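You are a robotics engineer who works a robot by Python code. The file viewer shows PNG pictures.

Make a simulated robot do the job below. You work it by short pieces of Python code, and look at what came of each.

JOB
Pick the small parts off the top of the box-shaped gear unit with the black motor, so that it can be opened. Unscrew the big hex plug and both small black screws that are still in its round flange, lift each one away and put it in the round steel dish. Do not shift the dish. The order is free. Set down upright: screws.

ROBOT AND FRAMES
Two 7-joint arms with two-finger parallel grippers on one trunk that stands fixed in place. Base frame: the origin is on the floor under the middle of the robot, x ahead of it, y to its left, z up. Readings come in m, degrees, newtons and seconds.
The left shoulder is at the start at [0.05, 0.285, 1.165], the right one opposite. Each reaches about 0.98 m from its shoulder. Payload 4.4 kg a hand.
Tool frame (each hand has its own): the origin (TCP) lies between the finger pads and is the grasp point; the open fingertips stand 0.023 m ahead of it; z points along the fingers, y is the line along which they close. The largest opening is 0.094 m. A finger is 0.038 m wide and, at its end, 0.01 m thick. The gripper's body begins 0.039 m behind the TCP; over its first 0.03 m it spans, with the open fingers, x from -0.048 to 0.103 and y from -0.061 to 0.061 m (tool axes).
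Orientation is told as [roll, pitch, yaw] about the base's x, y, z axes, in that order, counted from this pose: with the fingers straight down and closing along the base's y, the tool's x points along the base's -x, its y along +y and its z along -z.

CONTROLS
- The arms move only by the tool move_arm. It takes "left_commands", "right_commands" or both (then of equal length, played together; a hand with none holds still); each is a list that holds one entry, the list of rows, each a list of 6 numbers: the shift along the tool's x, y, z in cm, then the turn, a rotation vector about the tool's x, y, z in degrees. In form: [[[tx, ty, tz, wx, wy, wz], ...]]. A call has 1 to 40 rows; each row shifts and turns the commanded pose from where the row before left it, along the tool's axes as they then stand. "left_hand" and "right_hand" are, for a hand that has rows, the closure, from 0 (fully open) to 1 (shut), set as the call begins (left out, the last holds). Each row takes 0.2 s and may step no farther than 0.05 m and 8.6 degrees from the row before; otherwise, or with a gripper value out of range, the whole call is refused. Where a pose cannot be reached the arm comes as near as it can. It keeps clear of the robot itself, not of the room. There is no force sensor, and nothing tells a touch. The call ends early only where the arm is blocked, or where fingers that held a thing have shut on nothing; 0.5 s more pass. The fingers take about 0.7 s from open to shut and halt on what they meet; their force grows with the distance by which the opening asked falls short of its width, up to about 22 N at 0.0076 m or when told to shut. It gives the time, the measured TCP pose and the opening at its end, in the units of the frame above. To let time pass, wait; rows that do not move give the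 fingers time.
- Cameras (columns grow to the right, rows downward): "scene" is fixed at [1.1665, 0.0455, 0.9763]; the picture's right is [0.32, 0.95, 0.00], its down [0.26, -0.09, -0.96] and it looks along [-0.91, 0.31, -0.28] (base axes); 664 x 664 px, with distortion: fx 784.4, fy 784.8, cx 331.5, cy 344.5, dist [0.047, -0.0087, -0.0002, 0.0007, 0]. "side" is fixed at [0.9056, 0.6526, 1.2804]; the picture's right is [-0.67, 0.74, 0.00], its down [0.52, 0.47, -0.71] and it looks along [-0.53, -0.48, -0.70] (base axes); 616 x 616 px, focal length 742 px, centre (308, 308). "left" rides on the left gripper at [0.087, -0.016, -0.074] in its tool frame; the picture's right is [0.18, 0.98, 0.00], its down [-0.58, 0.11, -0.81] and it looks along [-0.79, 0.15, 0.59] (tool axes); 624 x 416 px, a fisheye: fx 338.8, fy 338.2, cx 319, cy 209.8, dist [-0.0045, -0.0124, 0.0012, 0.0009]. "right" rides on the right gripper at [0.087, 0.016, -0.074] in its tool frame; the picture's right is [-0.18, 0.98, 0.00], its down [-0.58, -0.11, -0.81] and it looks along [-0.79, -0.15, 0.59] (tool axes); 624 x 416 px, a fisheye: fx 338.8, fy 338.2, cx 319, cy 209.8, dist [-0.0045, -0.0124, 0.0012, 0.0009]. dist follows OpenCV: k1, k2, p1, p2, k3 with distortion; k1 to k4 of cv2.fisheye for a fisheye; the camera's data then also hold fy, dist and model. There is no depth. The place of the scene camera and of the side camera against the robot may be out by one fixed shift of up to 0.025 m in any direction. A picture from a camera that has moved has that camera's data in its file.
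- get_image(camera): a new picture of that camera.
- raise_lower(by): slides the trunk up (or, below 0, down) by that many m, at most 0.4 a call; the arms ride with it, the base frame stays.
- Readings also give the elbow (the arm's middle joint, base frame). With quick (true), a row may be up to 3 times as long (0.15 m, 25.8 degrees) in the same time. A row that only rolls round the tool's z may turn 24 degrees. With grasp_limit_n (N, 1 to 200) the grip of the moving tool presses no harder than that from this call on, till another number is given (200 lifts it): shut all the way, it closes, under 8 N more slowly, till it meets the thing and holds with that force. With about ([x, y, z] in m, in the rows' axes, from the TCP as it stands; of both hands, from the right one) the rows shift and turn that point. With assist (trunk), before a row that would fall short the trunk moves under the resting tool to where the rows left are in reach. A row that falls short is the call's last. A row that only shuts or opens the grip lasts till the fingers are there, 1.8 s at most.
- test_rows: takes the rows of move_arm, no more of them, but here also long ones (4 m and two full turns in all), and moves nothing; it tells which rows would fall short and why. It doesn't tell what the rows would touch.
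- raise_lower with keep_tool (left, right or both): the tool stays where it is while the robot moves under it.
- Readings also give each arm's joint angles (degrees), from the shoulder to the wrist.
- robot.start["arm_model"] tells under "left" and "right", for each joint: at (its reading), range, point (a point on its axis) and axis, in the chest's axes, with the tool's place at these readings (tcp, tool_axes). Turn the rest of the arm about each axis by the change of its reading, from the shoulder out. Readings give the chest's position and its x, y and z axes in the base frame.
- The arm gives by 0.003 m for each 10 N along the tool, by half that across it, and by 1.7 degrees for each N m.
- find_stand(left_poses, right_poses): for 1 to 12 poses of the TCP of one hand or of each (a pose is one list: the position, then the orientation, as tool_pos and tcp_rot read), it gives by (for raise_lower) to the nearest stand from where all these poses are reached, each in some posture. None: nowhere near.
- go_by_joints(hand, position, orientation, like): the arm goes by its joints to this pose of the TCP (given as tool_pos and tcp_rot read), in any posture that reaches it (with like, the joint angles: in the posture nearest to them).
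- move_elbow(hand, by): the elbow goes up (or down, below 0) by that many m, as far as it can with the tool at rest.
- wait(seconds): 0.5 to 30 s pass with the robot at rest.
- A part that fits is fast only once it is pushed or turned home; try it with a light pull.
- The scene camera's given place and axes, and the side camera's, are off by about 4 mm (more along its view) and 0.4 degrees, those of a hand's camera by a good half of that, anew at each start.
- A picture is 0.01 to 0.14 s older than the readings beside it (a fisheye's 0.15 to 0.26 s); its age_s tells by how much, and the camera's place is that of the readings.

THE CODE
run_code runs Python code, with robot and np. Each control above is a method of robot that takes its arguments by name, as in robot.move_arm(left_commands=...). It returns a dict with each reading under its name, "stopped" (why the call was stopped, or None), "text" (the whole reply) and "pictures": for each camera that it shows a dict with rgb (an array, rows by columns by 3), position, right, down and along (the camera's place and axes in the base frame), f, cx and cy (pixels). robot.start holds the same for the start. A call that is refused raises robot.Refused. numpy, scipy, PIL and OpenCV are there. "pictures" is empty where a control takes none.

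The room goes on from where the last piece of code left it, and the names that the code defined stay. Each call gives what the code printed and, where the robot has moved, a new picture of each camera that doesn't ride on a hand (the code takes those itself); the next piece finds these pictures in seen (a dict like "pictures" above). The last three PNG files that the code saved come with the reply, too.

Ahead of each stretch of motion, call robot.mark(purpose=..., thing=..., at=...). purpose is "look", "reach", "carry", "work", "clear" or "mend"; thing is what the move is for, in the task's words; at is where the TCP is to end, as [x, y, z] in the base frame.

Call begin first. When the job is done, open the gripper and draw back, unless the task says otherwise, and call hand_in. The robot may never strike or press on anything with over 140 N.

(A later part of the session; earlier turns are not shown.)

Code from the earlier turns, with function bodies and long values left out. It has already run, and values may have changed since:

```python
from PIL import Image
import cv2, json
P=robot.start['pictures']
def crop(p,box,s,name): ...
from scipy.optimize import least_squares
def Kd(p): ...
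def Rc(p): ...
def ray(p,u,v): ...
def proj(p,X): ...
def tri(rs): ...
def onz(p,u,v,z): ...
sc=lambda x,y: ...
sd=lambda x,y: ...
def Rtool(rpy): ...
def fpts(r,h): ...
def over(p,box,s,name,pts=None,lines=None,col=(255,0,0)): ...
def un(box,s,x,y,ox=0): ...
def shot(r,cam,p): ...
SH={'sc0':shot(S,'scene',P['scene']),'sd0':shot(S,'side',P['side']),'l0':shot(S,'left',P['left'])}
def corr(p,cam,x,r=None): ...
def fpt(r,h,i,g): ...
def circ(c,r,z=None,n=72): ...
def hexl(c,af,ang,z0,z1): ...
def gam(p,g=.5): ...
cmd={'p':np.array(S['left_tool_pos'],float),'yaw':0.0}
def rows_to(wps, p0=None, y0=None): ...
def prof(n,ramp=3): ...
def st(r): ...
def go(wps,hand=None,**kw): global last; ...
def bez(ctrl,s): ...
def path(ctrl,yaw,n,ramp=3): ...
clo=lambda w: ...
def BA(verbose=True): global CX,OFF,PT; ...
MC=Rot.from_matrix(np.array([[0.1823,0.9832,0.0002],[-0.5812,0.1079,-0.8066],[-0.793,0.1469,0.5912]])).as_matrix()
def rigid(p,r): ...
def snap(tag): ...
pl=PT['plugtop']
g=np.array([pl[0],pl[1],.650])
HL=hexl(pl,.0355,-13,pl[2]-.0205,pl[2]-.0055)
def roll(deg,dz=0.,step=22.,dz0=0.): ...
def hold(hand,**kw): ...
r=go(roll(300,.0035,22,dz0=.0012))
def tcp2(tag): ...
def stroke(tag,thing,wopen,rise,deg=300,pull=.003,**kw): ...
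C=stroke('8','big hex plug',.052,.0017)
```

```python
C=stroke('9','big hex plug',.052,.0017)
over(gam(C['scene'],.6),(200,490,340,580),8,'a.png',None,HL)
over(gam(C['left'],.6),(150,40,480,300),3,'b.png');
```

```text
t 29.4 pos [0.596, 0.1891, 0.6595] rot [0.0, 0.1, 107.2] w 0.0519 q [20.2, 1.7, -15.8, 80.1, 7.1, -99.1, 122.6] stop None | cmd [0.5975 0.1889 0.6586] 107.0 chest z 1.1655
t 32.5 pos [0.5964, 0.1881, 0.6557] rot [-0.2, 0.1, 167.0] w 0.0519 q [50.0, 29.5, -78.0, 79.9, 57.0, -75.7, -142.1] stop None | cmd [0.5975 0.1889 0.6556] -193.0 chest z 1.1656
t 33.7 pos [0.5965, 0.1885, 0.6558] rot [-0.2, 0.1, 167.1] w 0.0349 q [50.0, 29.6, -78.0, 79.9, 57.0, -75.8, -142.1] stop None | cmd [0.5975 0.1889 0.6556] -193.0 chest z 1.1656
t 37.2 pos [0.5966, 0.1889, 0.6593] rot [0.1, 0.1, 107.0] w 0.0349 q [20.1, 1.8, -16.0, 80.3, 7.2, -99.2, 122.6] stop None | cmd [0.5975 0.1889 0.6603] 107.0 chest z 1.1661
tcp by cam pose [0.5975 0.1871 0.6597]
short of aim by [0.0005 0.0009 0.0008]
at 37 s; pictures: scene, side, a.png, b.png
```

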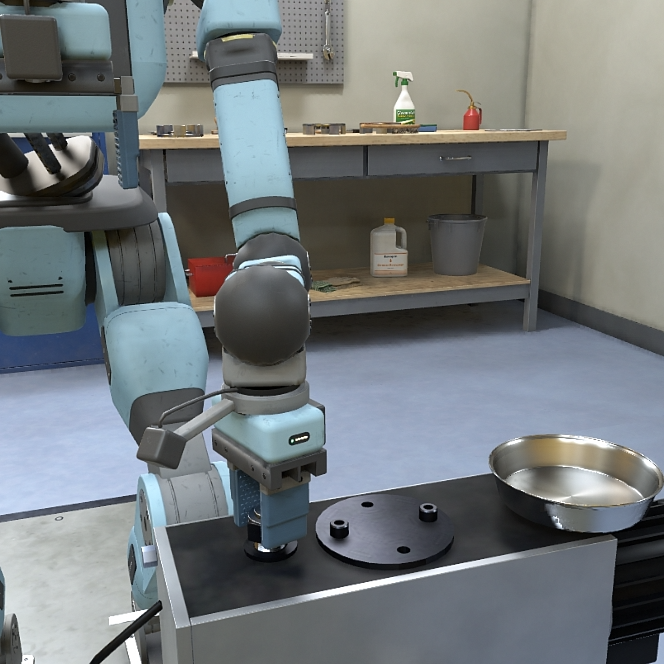

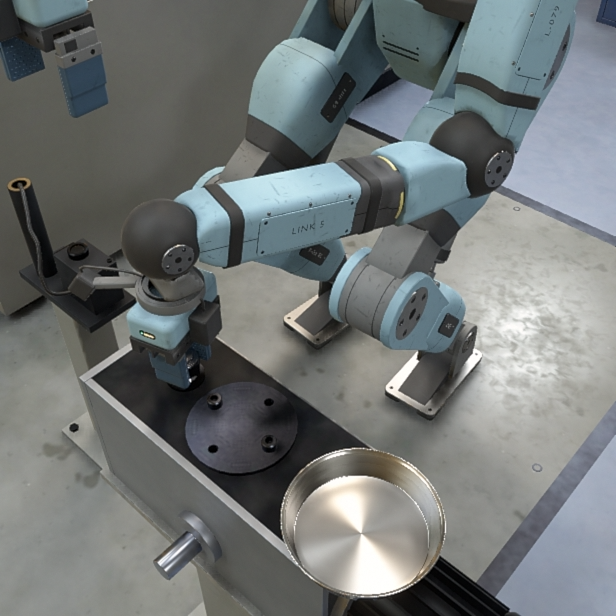

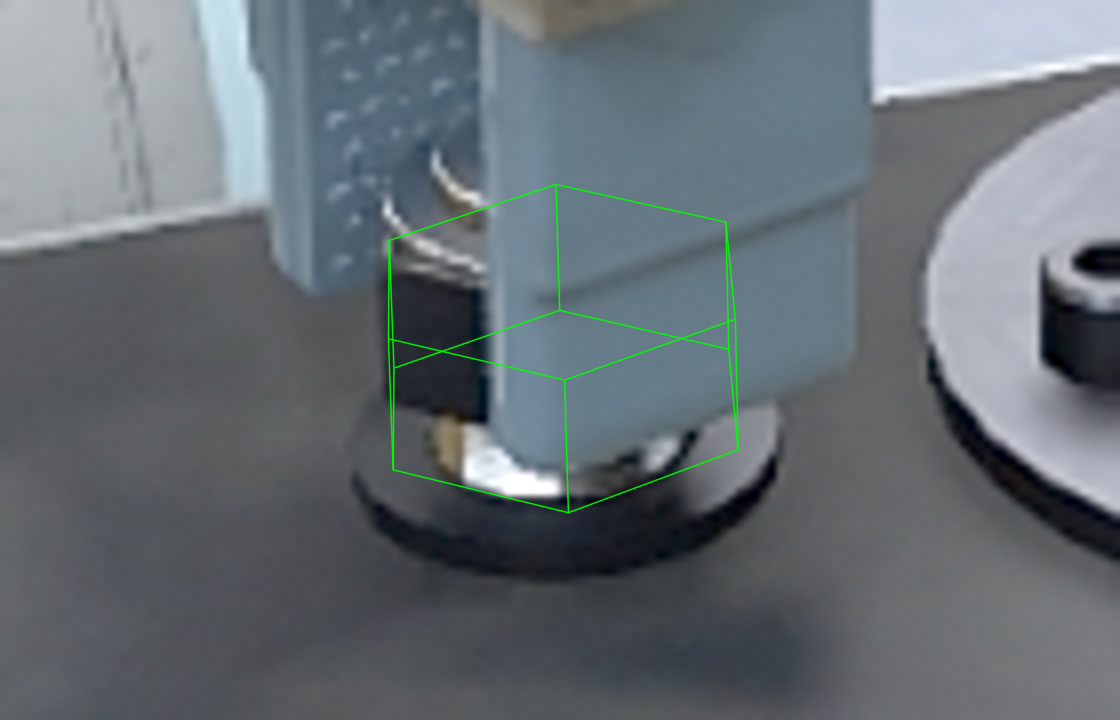

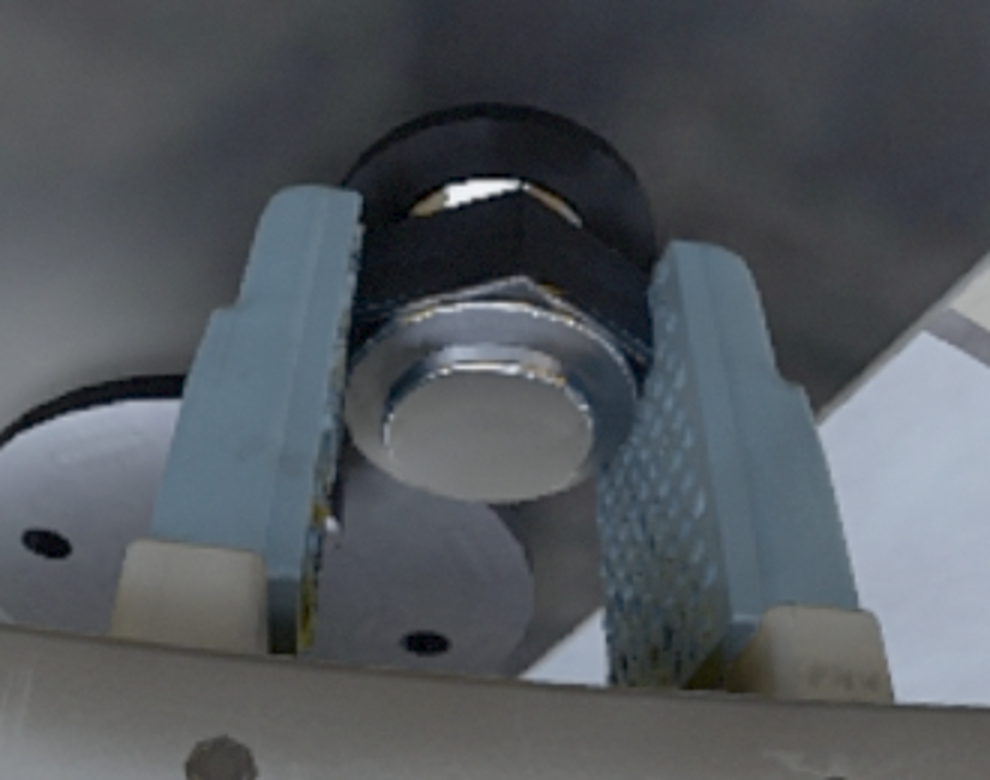

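```python
robot.mark(purpose='carry',thing='big hex plug',at=[float(g[0]),float(g[1]),.705])
p0=cmd['p'].copy()
r=go([(p0+[0,0,d],107) for d in (.003,.008,.016,.026,.037,.045)])
C=snap('10'); print(cmd['p']-tcp2('10'))
c=np.array([pl[0],pl[1]-.0006,0]); tz=cmd['p'][2]
over(gam(C['scene'],.6),(200,450,340,580),8,'a.png',None,[circ(c,.0135,tz-.040),circ(pl,.0225,.6226)]+hexl(c,.0355,-13,tz-.0248,tz-.0098))
over(gam(C['left'],.6),(150,40,480,300),3,'b.png');
over(gam(C['scene'],.6),(200,450,340,580),8,'c.png');
```

```text
t 38.8 pos [0.5967, 0.187, 0.7053] rot [0.1, 0.2, 106.9] w 0.0349 q [21.4, 2.2, -16.0, 85.4, 8.1, -105.4, 123.3] stop None | cmd [0.5975 0.1889 0.7053] 107.0 chest z 1.1655
tcp by cam pose [0.5974 0.188  0.7056]
[ 0.0004  0.0014 -0.0001]
at 39 s; pictures: scene, side, a.png, b.png, c.png
```

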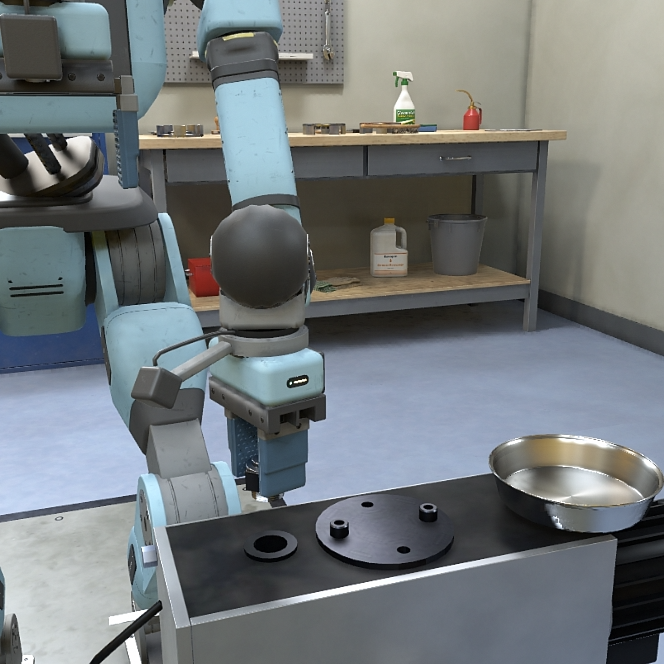

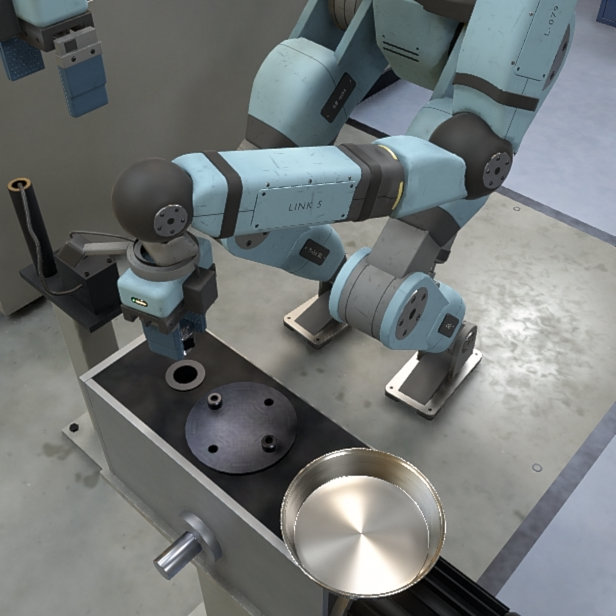

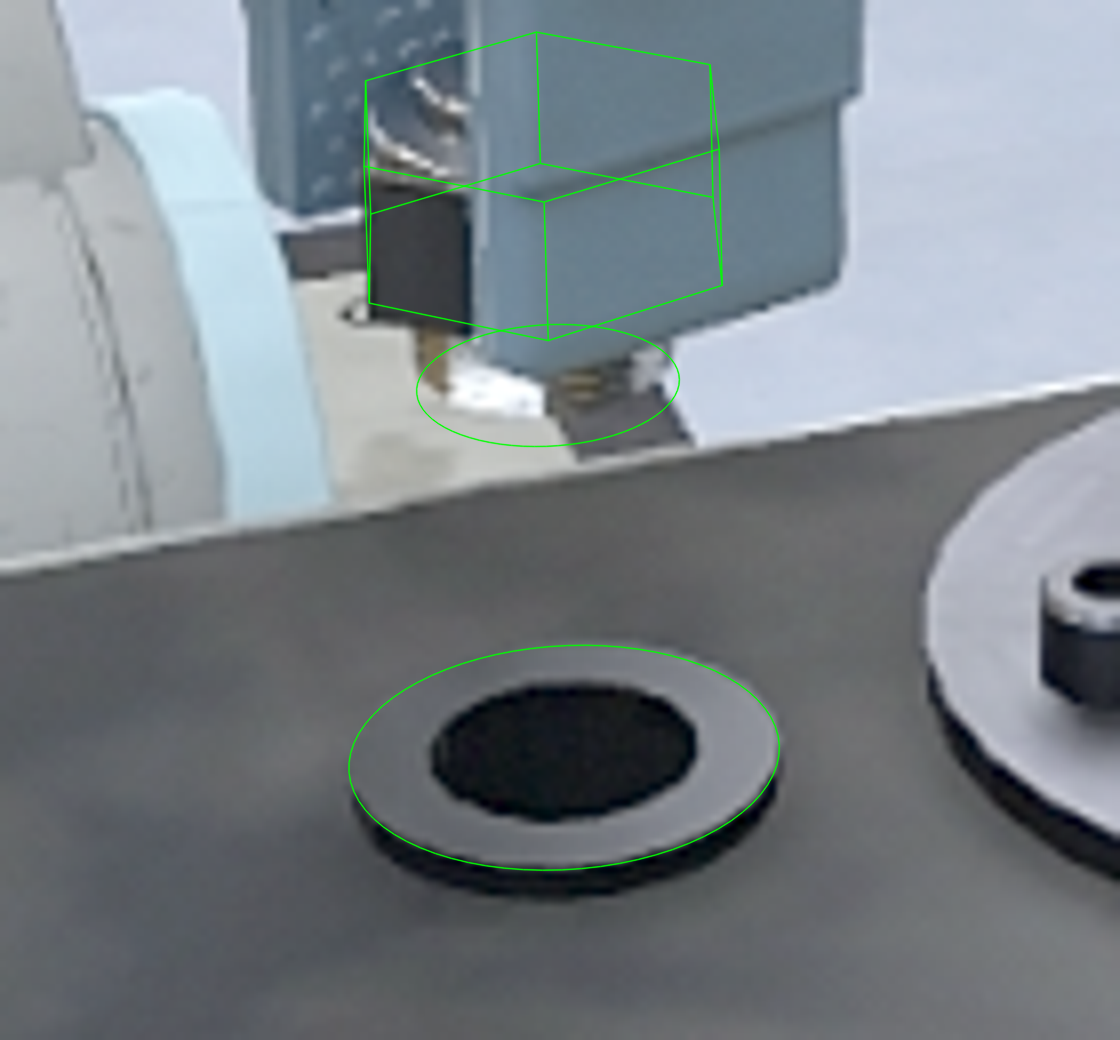

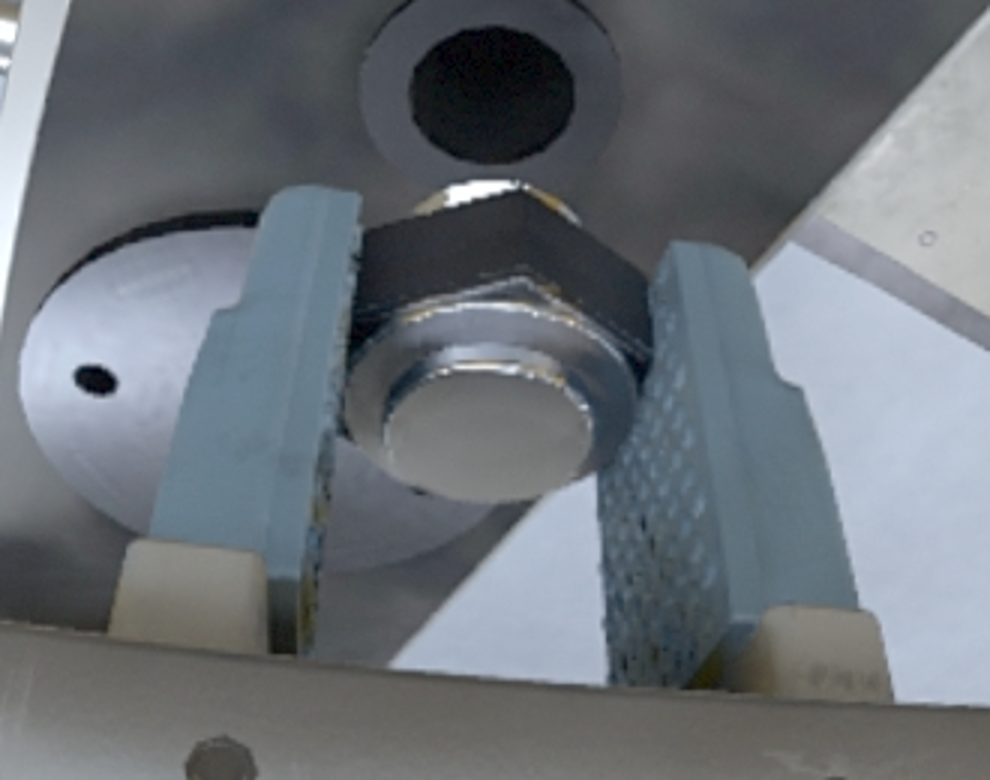

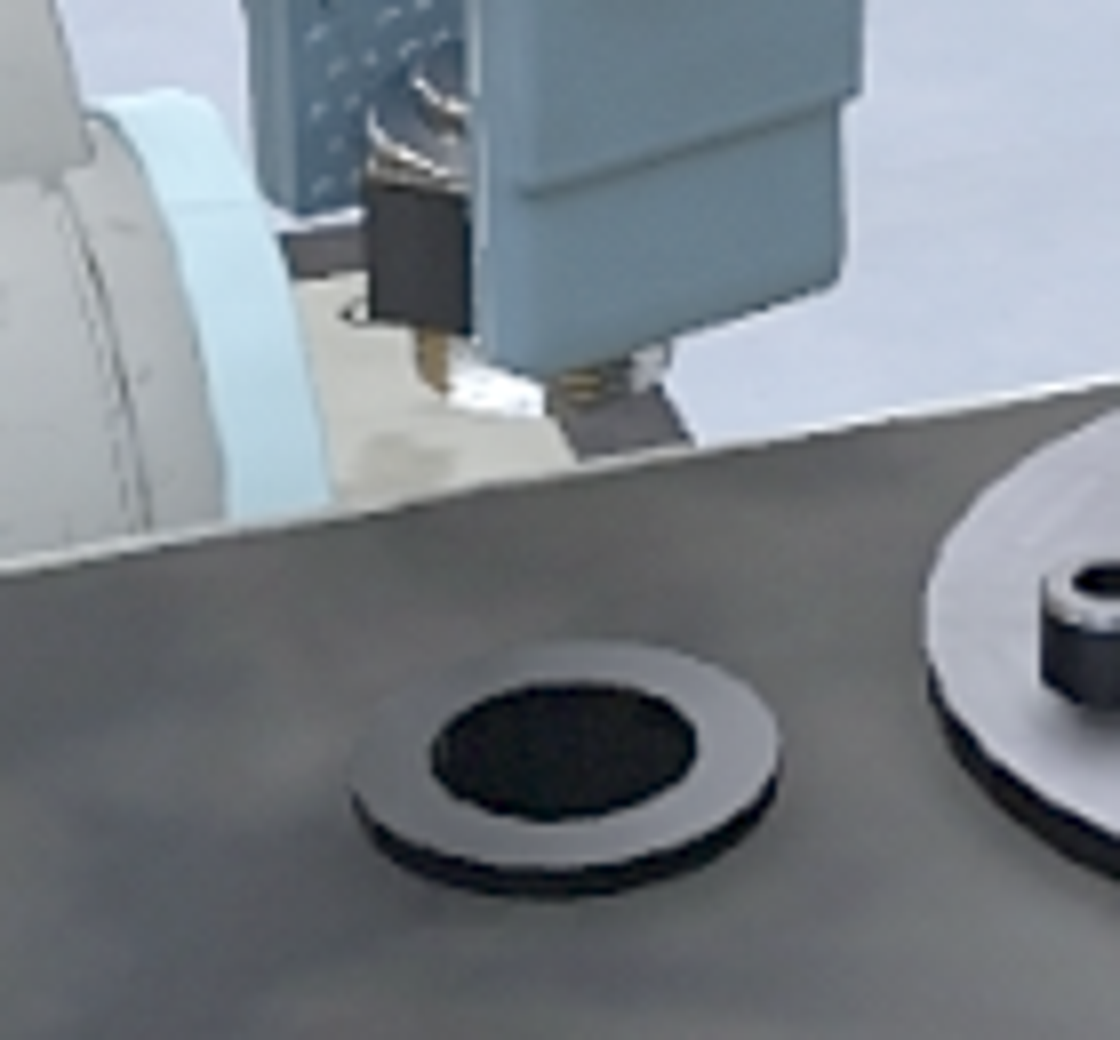

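```python
D=PT['dish']; T=np.array([D[0],D[1]-.031,D[2]+.0368])
up=lambda p,z:np.array([p[0],p[1],z])
w=path([[.598,.21,.745],up(T,.75),up(T,.745),up(T,.712)],-90,26,2.5)
w+=[(up(T,z),-90) for z in(.704,.694,.685,.678,.674,T[2]+.0035)]
print(np.array([q for q,_ in w])[14:],np.abs(np.array(rows_to(w))).max(0))
t=robot.test_rows(left_commands=[rows_to(w)])['text'];print(t)
if 'every' in t:
    robot.mark(purpose='carry',thing='big hex plug',at=T.tolist())
    r=go(w); C=snap('11'); print(cmd['p']-tcp2('11'))
    DL=[circ(D,.0635),circ(D,.075,D[2]+.030)]
    a=over(C['scene'],(474,380,664,560),4,None,np.array([D]),DL+[circ(T,.013,D[2])]); b=over(C['side'],(265,435,455,615),4,None,np.array([D]),DL+[circ(T,.013,D[2])])
    Image.fromarray(np.hstack([a,b])).save('a.png')
    over(C['left'],(0,0,624,416),2,'b.png',np.array([D]),DL+[circ(T,.013,D[2])])
```

```text
[[0.6113 0.3397 0.7416]
 [0.6124 0.351  0.7421]
 [0.6135 0.3623 0.7423]
 [0.6146 0.3737 0.7423]
 [0.6158 0.385  0.742 ]
 [0.6169 0.3963 0.7413]
 [0.618  0.4075 0.7399]
 [0.6191 0.4185 0.7374]
 [0.6201 0.4286 0.7324]
 [0.6207 0.4344 0.7229]
 [0.6208 0.435  0.7152]
 [0.6208 0.4351 0.712 ]
 [0.6208 0.4351 0.704 ]
 [0.6208 0.4351 0.694 ]
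 [0.6208 0.4351 0.685 ]
 [0.6208 0.4351 0.678 ]
 [0.6208 0.4351 0.674 ]
 [0.6208 0.4351 0.672 ]] [1.0871 1.1356 1.     0.     0.     8.2358]
every row is in reach
t 45.7 pos [0.6202, 0.4346, 0.673] rot [-0.2, -0.1, -90.0] w 0.0349 q [34.6, 41.6, -45.1, 74.6, 52.9, -81.5, -70.2] stop None | cmd [0.6208 0.4351 0.672 ] -90.0 chest z 1.1657
tcp by cam pose [0.6204 0.4343 0.6725]
[ 0.0005  0.0006 -0.0008]
at 46 s; pictures: scene, side, a.png, b.png
```

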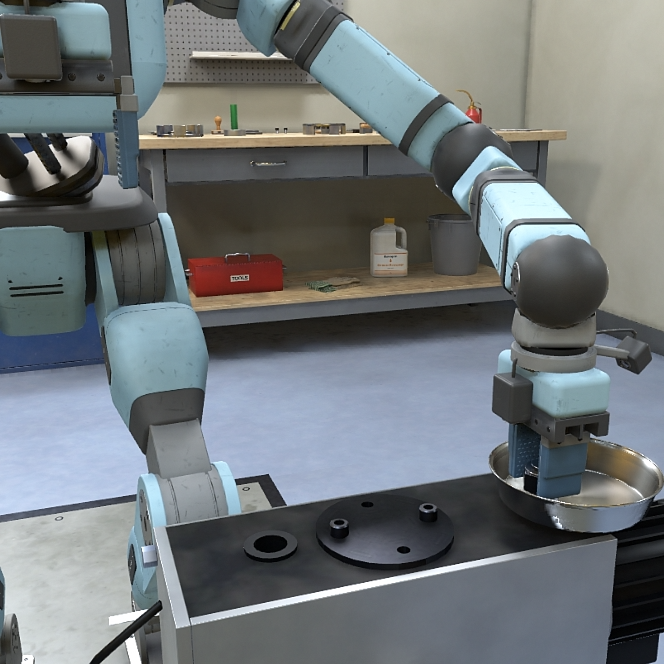

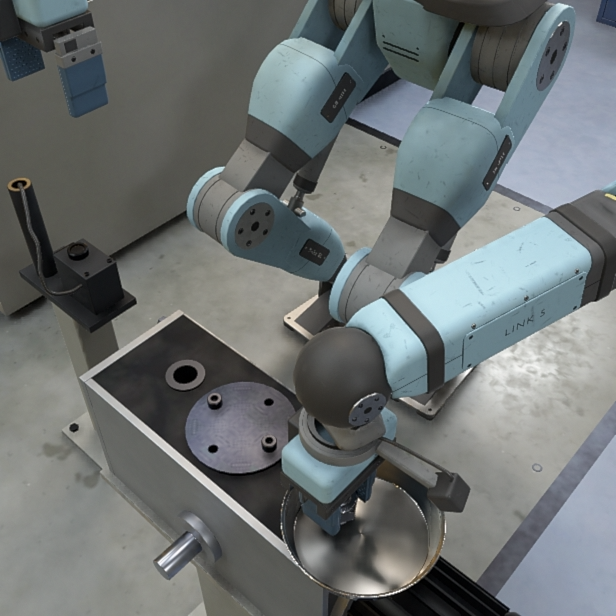

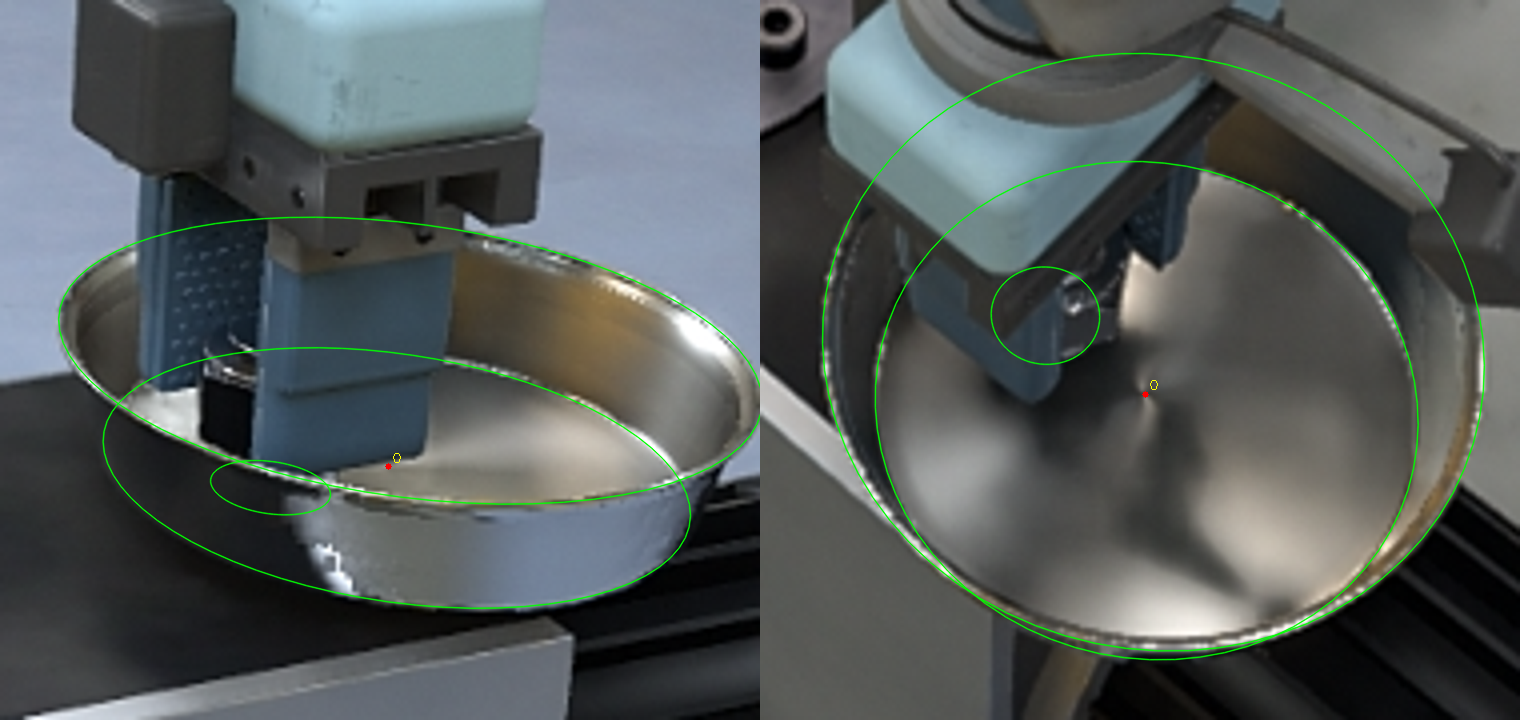

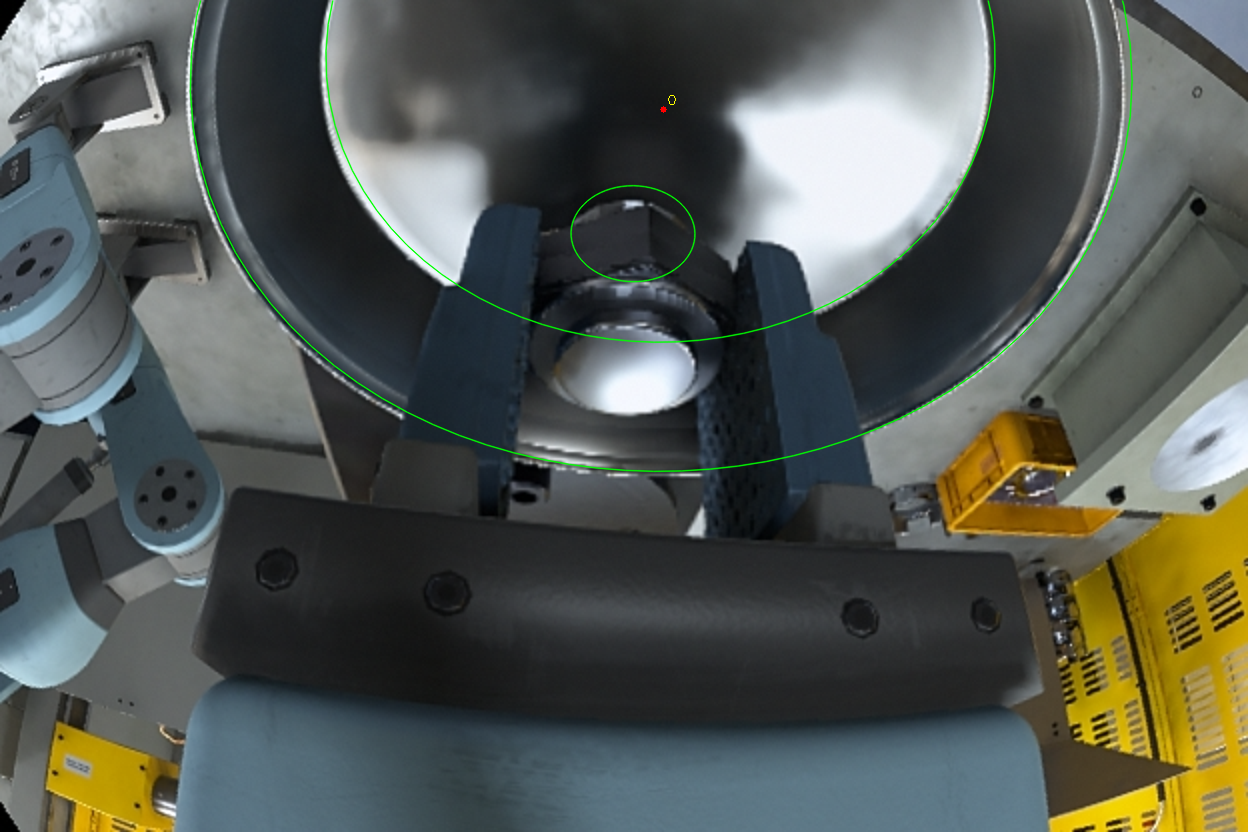

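```python
def shift(pa,pb,box):
    A=cv2.GaussianBlur(cv2.cvtColor(pa['rgb'],cv2.COLOR_RGB2GRAY).astype(np.float32),(0,0),.8);B=cv2.GaussianBlur(cv2.cvtColor(pb['rgb'],cv2.COLOR_RGB2GRAY).astype(np.float32),(0,0),.8)
    x0,y0,x1,y1=[int(round(v)) for v in box]; Tm=A[y0:y1,x0:x1]; m=14
    xa,ya=max(0,x0-m),max(0,y0-m)
    res=cv2.matchTemplate(B[ya:y1+m,xa:x1+m],Tm,cv2.TM_CCOEFF_NORMED); _,_,_,l=cv2.minMaxLoc(res)
    W=np.array([[1,0,xa+l[0]],[0,1,ya+l[1]]],np.float32)
    cc,W=cv2.findTransformECC(Tm,B,W,cv2.MOTION_TRANSLATION,(3,100,1e-6),None,1)
    return np.array([W[0,2]-x0,W[1,2]-y0]),cc
def handdz(ta,tb):
    s=SH['sc'+ta]; c=corr(s['p'],'scene',CX); X=np.array(s['r']['left_tool_pos'])+[0,0,.035]
    u=proj(c,X)[0]; J=(proj(c,X+[0,0,.001])[0]-u)
    d,cc=shift(s['p'],SH['sc'+tb]['p'],(u[0]-30,u[1]-30,u[0]+30,u[1]+8))
    return 'px',d,'dz mm',round(float(d[1]/J[1]),2),round(cc,3)
r=go([(up(T,z),-90) for z in(.670,.6685,.6672)]); C=snap('12'); print(cmd['p']-tcp2('12'),handdz('11','12'))
print('dish',shift(P['scene'],SH['sc12']['p'],(590,480,660,535)))
```

```text
t 46.4 pos [0.62, 0.4347, 0.6705] rot [-0.1, 0.0, -90.0] w 0.0349 q [34.5, 41.4, -45.2, 74.4, 52.7, -81.2, -70.2] stop None | cmd [0.6208 0.4351 0.6672] -90.0 chest z 1.1659
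tcp by cam pose [0.6202 0.4336 0.6703]
[ 0.0007  0.0009 -0.0032] ('px', array([-0.9457,  2.4305], dtype=float32), 'dz mm', -2.28, 0.999)
dish (array([0.3933, 0.3367], dtype=float32), 0.932644281959023)
at 46 s; pictures: scene, side
```

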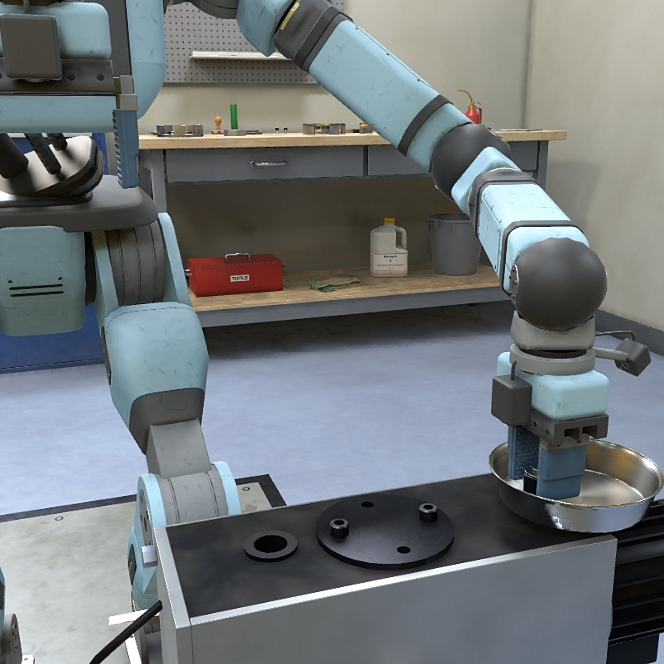

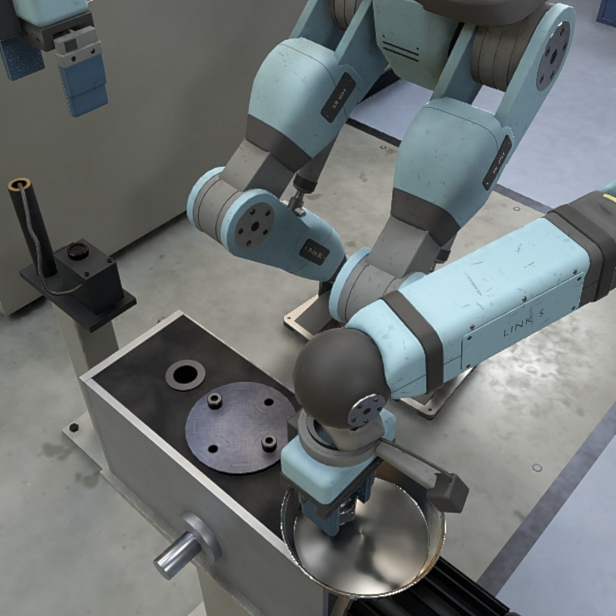

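```python
robot.mark(purpose='clear',thing='big hex plug',at=up(T,.71).tolist())
r=hold(clo(.046))
s2=PT['s2'];s1=PT['s1']
w=[(up(T,z),-90) for z in(.671,.679,.691,.705)]
sv=dict(cmd); cmd['p']=w[-1][0]
w2=path([up(T,.73),[.608,.35,.73],up(s2,.71),up(s2,.672)],-210,16,1.8); cmd.update(sv)
for y0,y1 in((-210,150),(-225,165)):
    ww=w+[(up(s2,.70),y0),(up(s2,.651),y0)]+[(up(s2,.651),y) for y in np.linspace(y0,y1,19)[1:]]
    print(y0,y1,robot.test_rows(left_commands=[rows_to(ww)])['text'])
print(np.array([q for q,_ in w2]),np.abs(np.array(rows_to(w+w2))).max(0))
r=go(w)
C=snap('13')
a=over(C['scene'],(474,380,664,560),4,None,None,DL); b=over(C['side'],(265,435,455,615),4,None,None,DL)
Image.fromarray(np.hstack([a,b])).save('a.png')
robot.mark(purpose='reach',thing='small black screw',at=up(s2,.651).tolist())
r=go(w2,clo(.032)); C=snap('14'); print(cmd['p']-tcp2('14'))
over(gam(C['left'],.7),(0,0,624,416),2,'b.png',np.array([PT[k] for k in('s1','s2','h1','h2')]),[circ(s2,.008)])
Fp=np.array([fpt(last,'left',i,CX[21:25]) for i in range(8)])
over(gam(C['scene'],.7),(370,455,490,545),10,'c.png',Fp,[circ(s2,.008)]);
```

```text
t 47.2 pos [0.6201, 0.4335, 0.6681] rot [-0.1, 0.0, -90.0] w 0.0462 q [34.4, 41.3, -45.3, 74.2, 52.6, -81.0, -70.3] stop None | cmd [0.6208 0.4351 0.6672] -90.0 chest z 1.1657
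-210 150 every row is in reach
-225 165 left hand would fall short: row 5, 6 (row 5: joint 7 at its end (1 is at the shoulder); short by 0.005 m and 7.0 degrees; another posture of the arm reaches the last pose; with assist the robot looks for a place from which the rows are in reach)
[[0.6207 0.4343 0.7087]
 [0.6198 0.4282 0.7152]
 [0.6184 0.4195 0.7191]
 [0.6171 0.4101 0.7212]
 [0.6156 0.4006 0.7223]
 [0.6142 0.3911 0.7224]
 [0.6128 0.3815 0.7217]
 [0.6114 0.3721 0.7202]
 [0.6101 0.3628 0.7177]
 [0.6088 0.354  0.7141]
 [0.6076 0.3458 0.709 ]
 [0.6066 0.339  0.7023]
 [0.6059 0.334  0.6941]
 [0.6055 0.3312 0.6848]
 [0.6054 0.3302 0.6758]
 [0.6054 0.3301 0.672 ]] [0.926  0.7744 1.4    0.     0.     8.1818]
t 48.4 pos [0.6191, 0.4349, 0.7049] rot [-0.1, 0.1, -90.0] w 0.0462 q [35.4, 43.4, -44.2, 78.7, 54.0, -84.8, -68.7] stop None | cmd [0.6208 0.4351 0.705 ] -90.0 chest z 1.1657
tcp by cam pose [0.6183 0.4363 0.7065]
t 52.1 pos [0.6045, 0.329, 0.6723] rot [-0.1, -0.1, 150.0] w 0.0322 q [45.9, 41.7, -68.6, 81.5, 59.7, -76.0, -172.5] stop None | cmd [0.6054 0.3301 0.672 ] -210.0 chest z 1.1652
tcp by cam pose [0.6065 0.3292 0.6737]
[-0.0001  0.001  -0.001 ]
at 52 s; pictures: scene, side, a.png, b.png, c.png
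```

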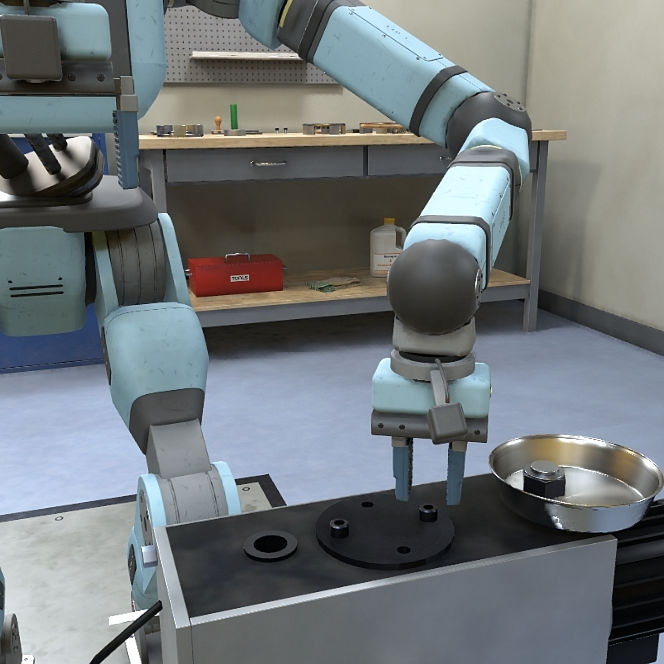

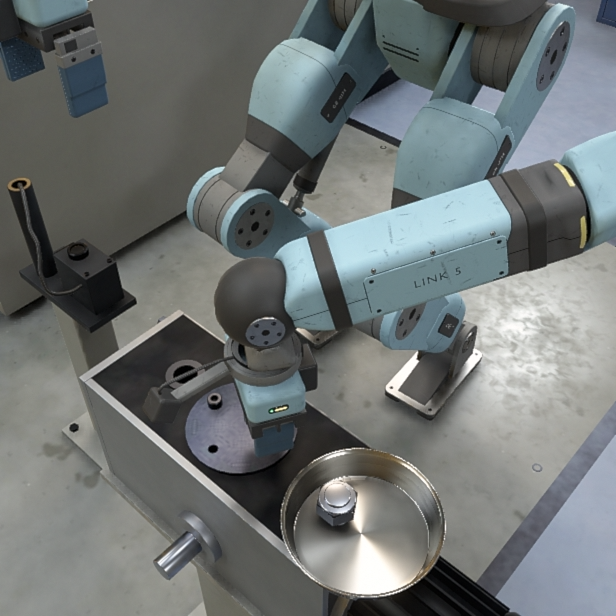

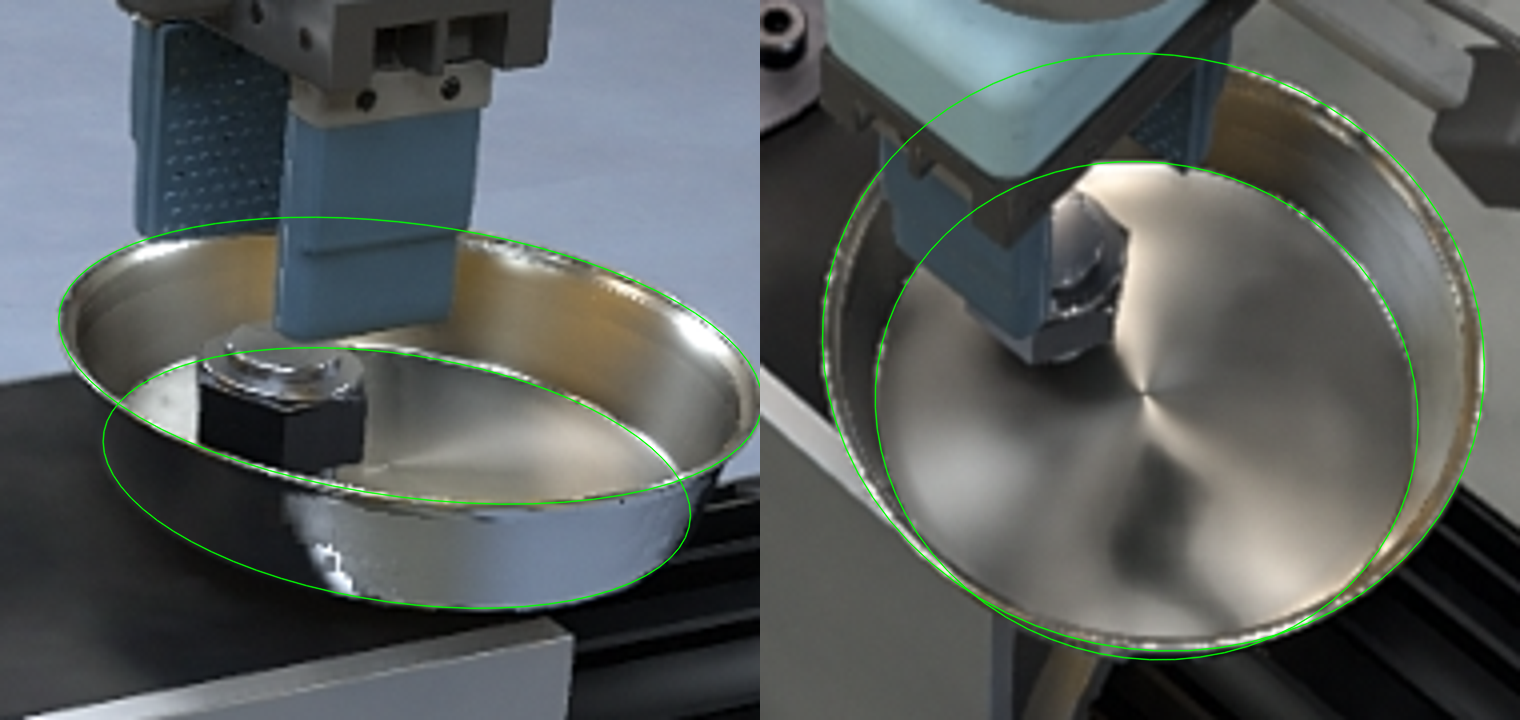

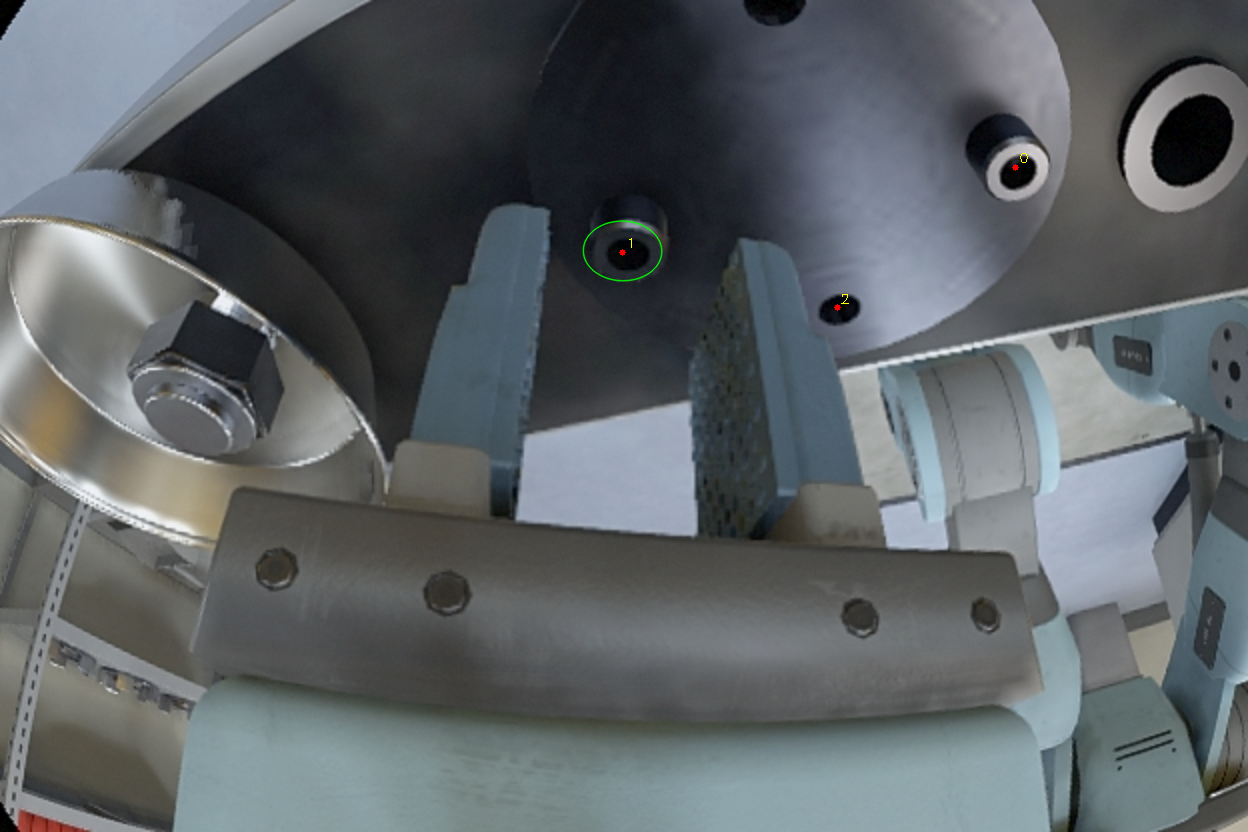

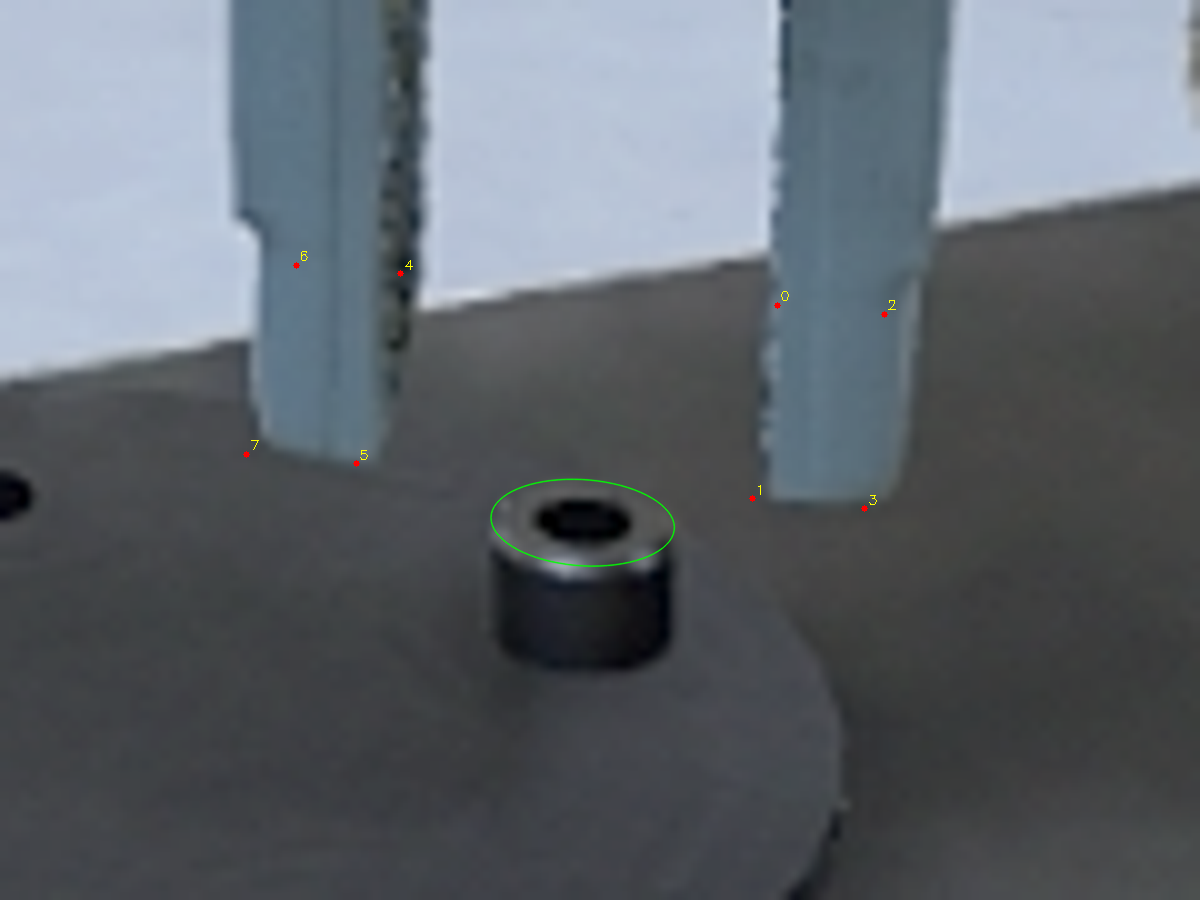

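```python
def darkc(p,uv,rad):
    G=cv2.GaussianBlur(cv2.cvtColor(p['rgb'],cv2.COLOR_RGB2GRAY).astype(np.float32),(0,0),.6)
    from scipy.ndimage import map_coordinates
    c=np.array(uv,float)
    for it in range(3):
        pts=[];rr=np.arange(rad*.4,rad*1.45,.1)
        for a in np.linspace(0,2*np.pi,48,endpoint=False):
            v=map_coordinates(G,[c[1]+rr*np.sin(a),c[0]+rr*np.cos(a)],order=3,mode='nearest'); d=np.gradient(v)
            k=np.argmax(d>=.6*d.max())
            while k+1<len(d) and d[k+1]>d[k]: k+=1
            pts.append(c+rr[k]*np.array([np.cos(a),np.sin(a)]))
        e=cv2.fitEllipse(np.array(pts,np.float32)); c=np.array(e[0])
    return c,e[1]
def fake(p,yaw): return {'left_tool_pos':np.array(p,float),'left_tcp_rot':[0,0,yaw]}
def hcam(pic,p,yaw): r=fake(p,yaw); return corr(rigid(pic,r),'left',CX,r)
pic=SH['l14']['p']; ob={}
for n,uv,rad in(('s2',(313.5,127),9),('s1',(508.5,86),8.5),('h1',(419.5,154.5),9)):
    ob[n],ax=darkc(pic,uv,rad); print(n,ob[n],ax,'offset seen',onz(hcam(pic,cmd['p'],cmd['yaw']),*ob[n],PT[n][2])-PT[n])
o=least_squares(lambda x:np.ravel([proj(hcam(pic,cmd['p']+x[:3],cmd['yaw']+x[3]*1000),PT[n])[0]-ob[n] for n in ob]),np.zeros(4),x_scale=.001);print(o.x,o.fun)
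```

```text
s2 [314.2813 124.7409] (20.24326515197754, 23.231914520263672) offset seen [ 0.0011 -0.0006  0.    ]
s1 [508.5726  85.7784] (16.009456634521484, 20.012727737426758) offset seen [-0.0005  0.0005  0.    ]
h1 [419.3701 154.4355] (15.070032119750977, 21.370492935180664) offset seen [0.0003 0.0004 0.    ]
[0.0001 0.0002 0.0012 0.001 ] [ 0.1399  0.2635  0.2302 -0.0352 -0.4076 -0.2982]
at 52 s; pictures: none, as the robot has not moved
```

```python
g2=np.array([s2[0],s2[1]-.0001,.650])
robot.mark(purpose='reach',thing='small black screw',at=g2.tolist())
r=go(path([g2],-203,4,2)); C=snap('15'); print(cmd['p']-tcp2('15'),handdz('14','15') if False else '')
a=over(gam(C['scene'],.7),(380,470,480,545),8,None,None,[circ(s2,.008)])
r=hold(1.0); C=snap('16'); print(handdz('15','16'))
b=over(gam(C['scene'],.7),(380,470,480,545),8,None,None,[circ(s2,.008)]); c=over(gam(C['left'],.6),(240,80,400,200),5,None)
if .011<r['left_grip_width']<.018:
    w=roll(340,.003+.0004,22,dz0=.001)
    t=robot.test_rows(left_commands=[rows_to(w)])['text'];print(t)
    if 'every' in t:
        robot.mark(purpose='work',thing='small black screw',at=w[-1][0].tolist())
        r=go(w); print([l for l in last['text'].split('\n') if 'allow' in l],r['left_elbow'])
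C=snap('17'); print(cmd['p']-tcp2('17'))
d=over(gam(C['scene'],.7),(380,470,480,545),8,None,None,[circ(s2,.008)]); e=over(gam(C['left'],.6),(240,80,400,200),5,None)
Image.fromarray(a).save('a.png');Image.fromarray(np.vstack([np.hstack([b,c]),np.hstack([d,e])])).save('b.png')
```

```text
t 53.2 pos [0.6037, 0.3279, 0.65] rot [0.2, -0.2, 156.7] w 0.0322 q [44.2, 40.1, -68.1, 78.7, 58.6, -74.4, -167.0] stop None | cmd [0.6054 0.33   0.65  ] -203.0 chest z 1.1653
tcp by cam pose [0.6047 0.3293 0.6485]
[0.0012 0.0014 0.0007] 
t 54.0 pos [0.6049, 0.3278, 0.65] rot [0.1, -0.1, 157.1] w 0.0148 q [44.2, 40.1, -68.0, 78.7, 58.5, -74.4, -166.5] stop None | cmd [0.6054 0.33   0.65  ] -203.0 chest z 1.1653
tcp by cam pose [0.6068 0.3291 0.6509]
('px', array([1.6619, 0.1438], dtype=float32), 'dz mm', -0.13, 0.998)
every row is in reach
t 57.8 pos [0.6058, 0.3289, 0.6517] rot [0.0, 0.0, 137.1] w 0.0147 q [19.2, 4.7, 0.3, 79.1, 4.5, -98.4, 135.9] stop None | cmd [0.6054 0.33   0.6544] 137.0 chest z 1.1652
["left joints allow a turn about the tool's z of: [350.0, -20.0]"] [0.2077, 0.3199, 0.7752]
tcp by cam pose [0.6046 0.3289 0.6506]
[0.0002 0.0011 0.0033]
at 58 s; pictures: scene, side, a.png, b.png
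```

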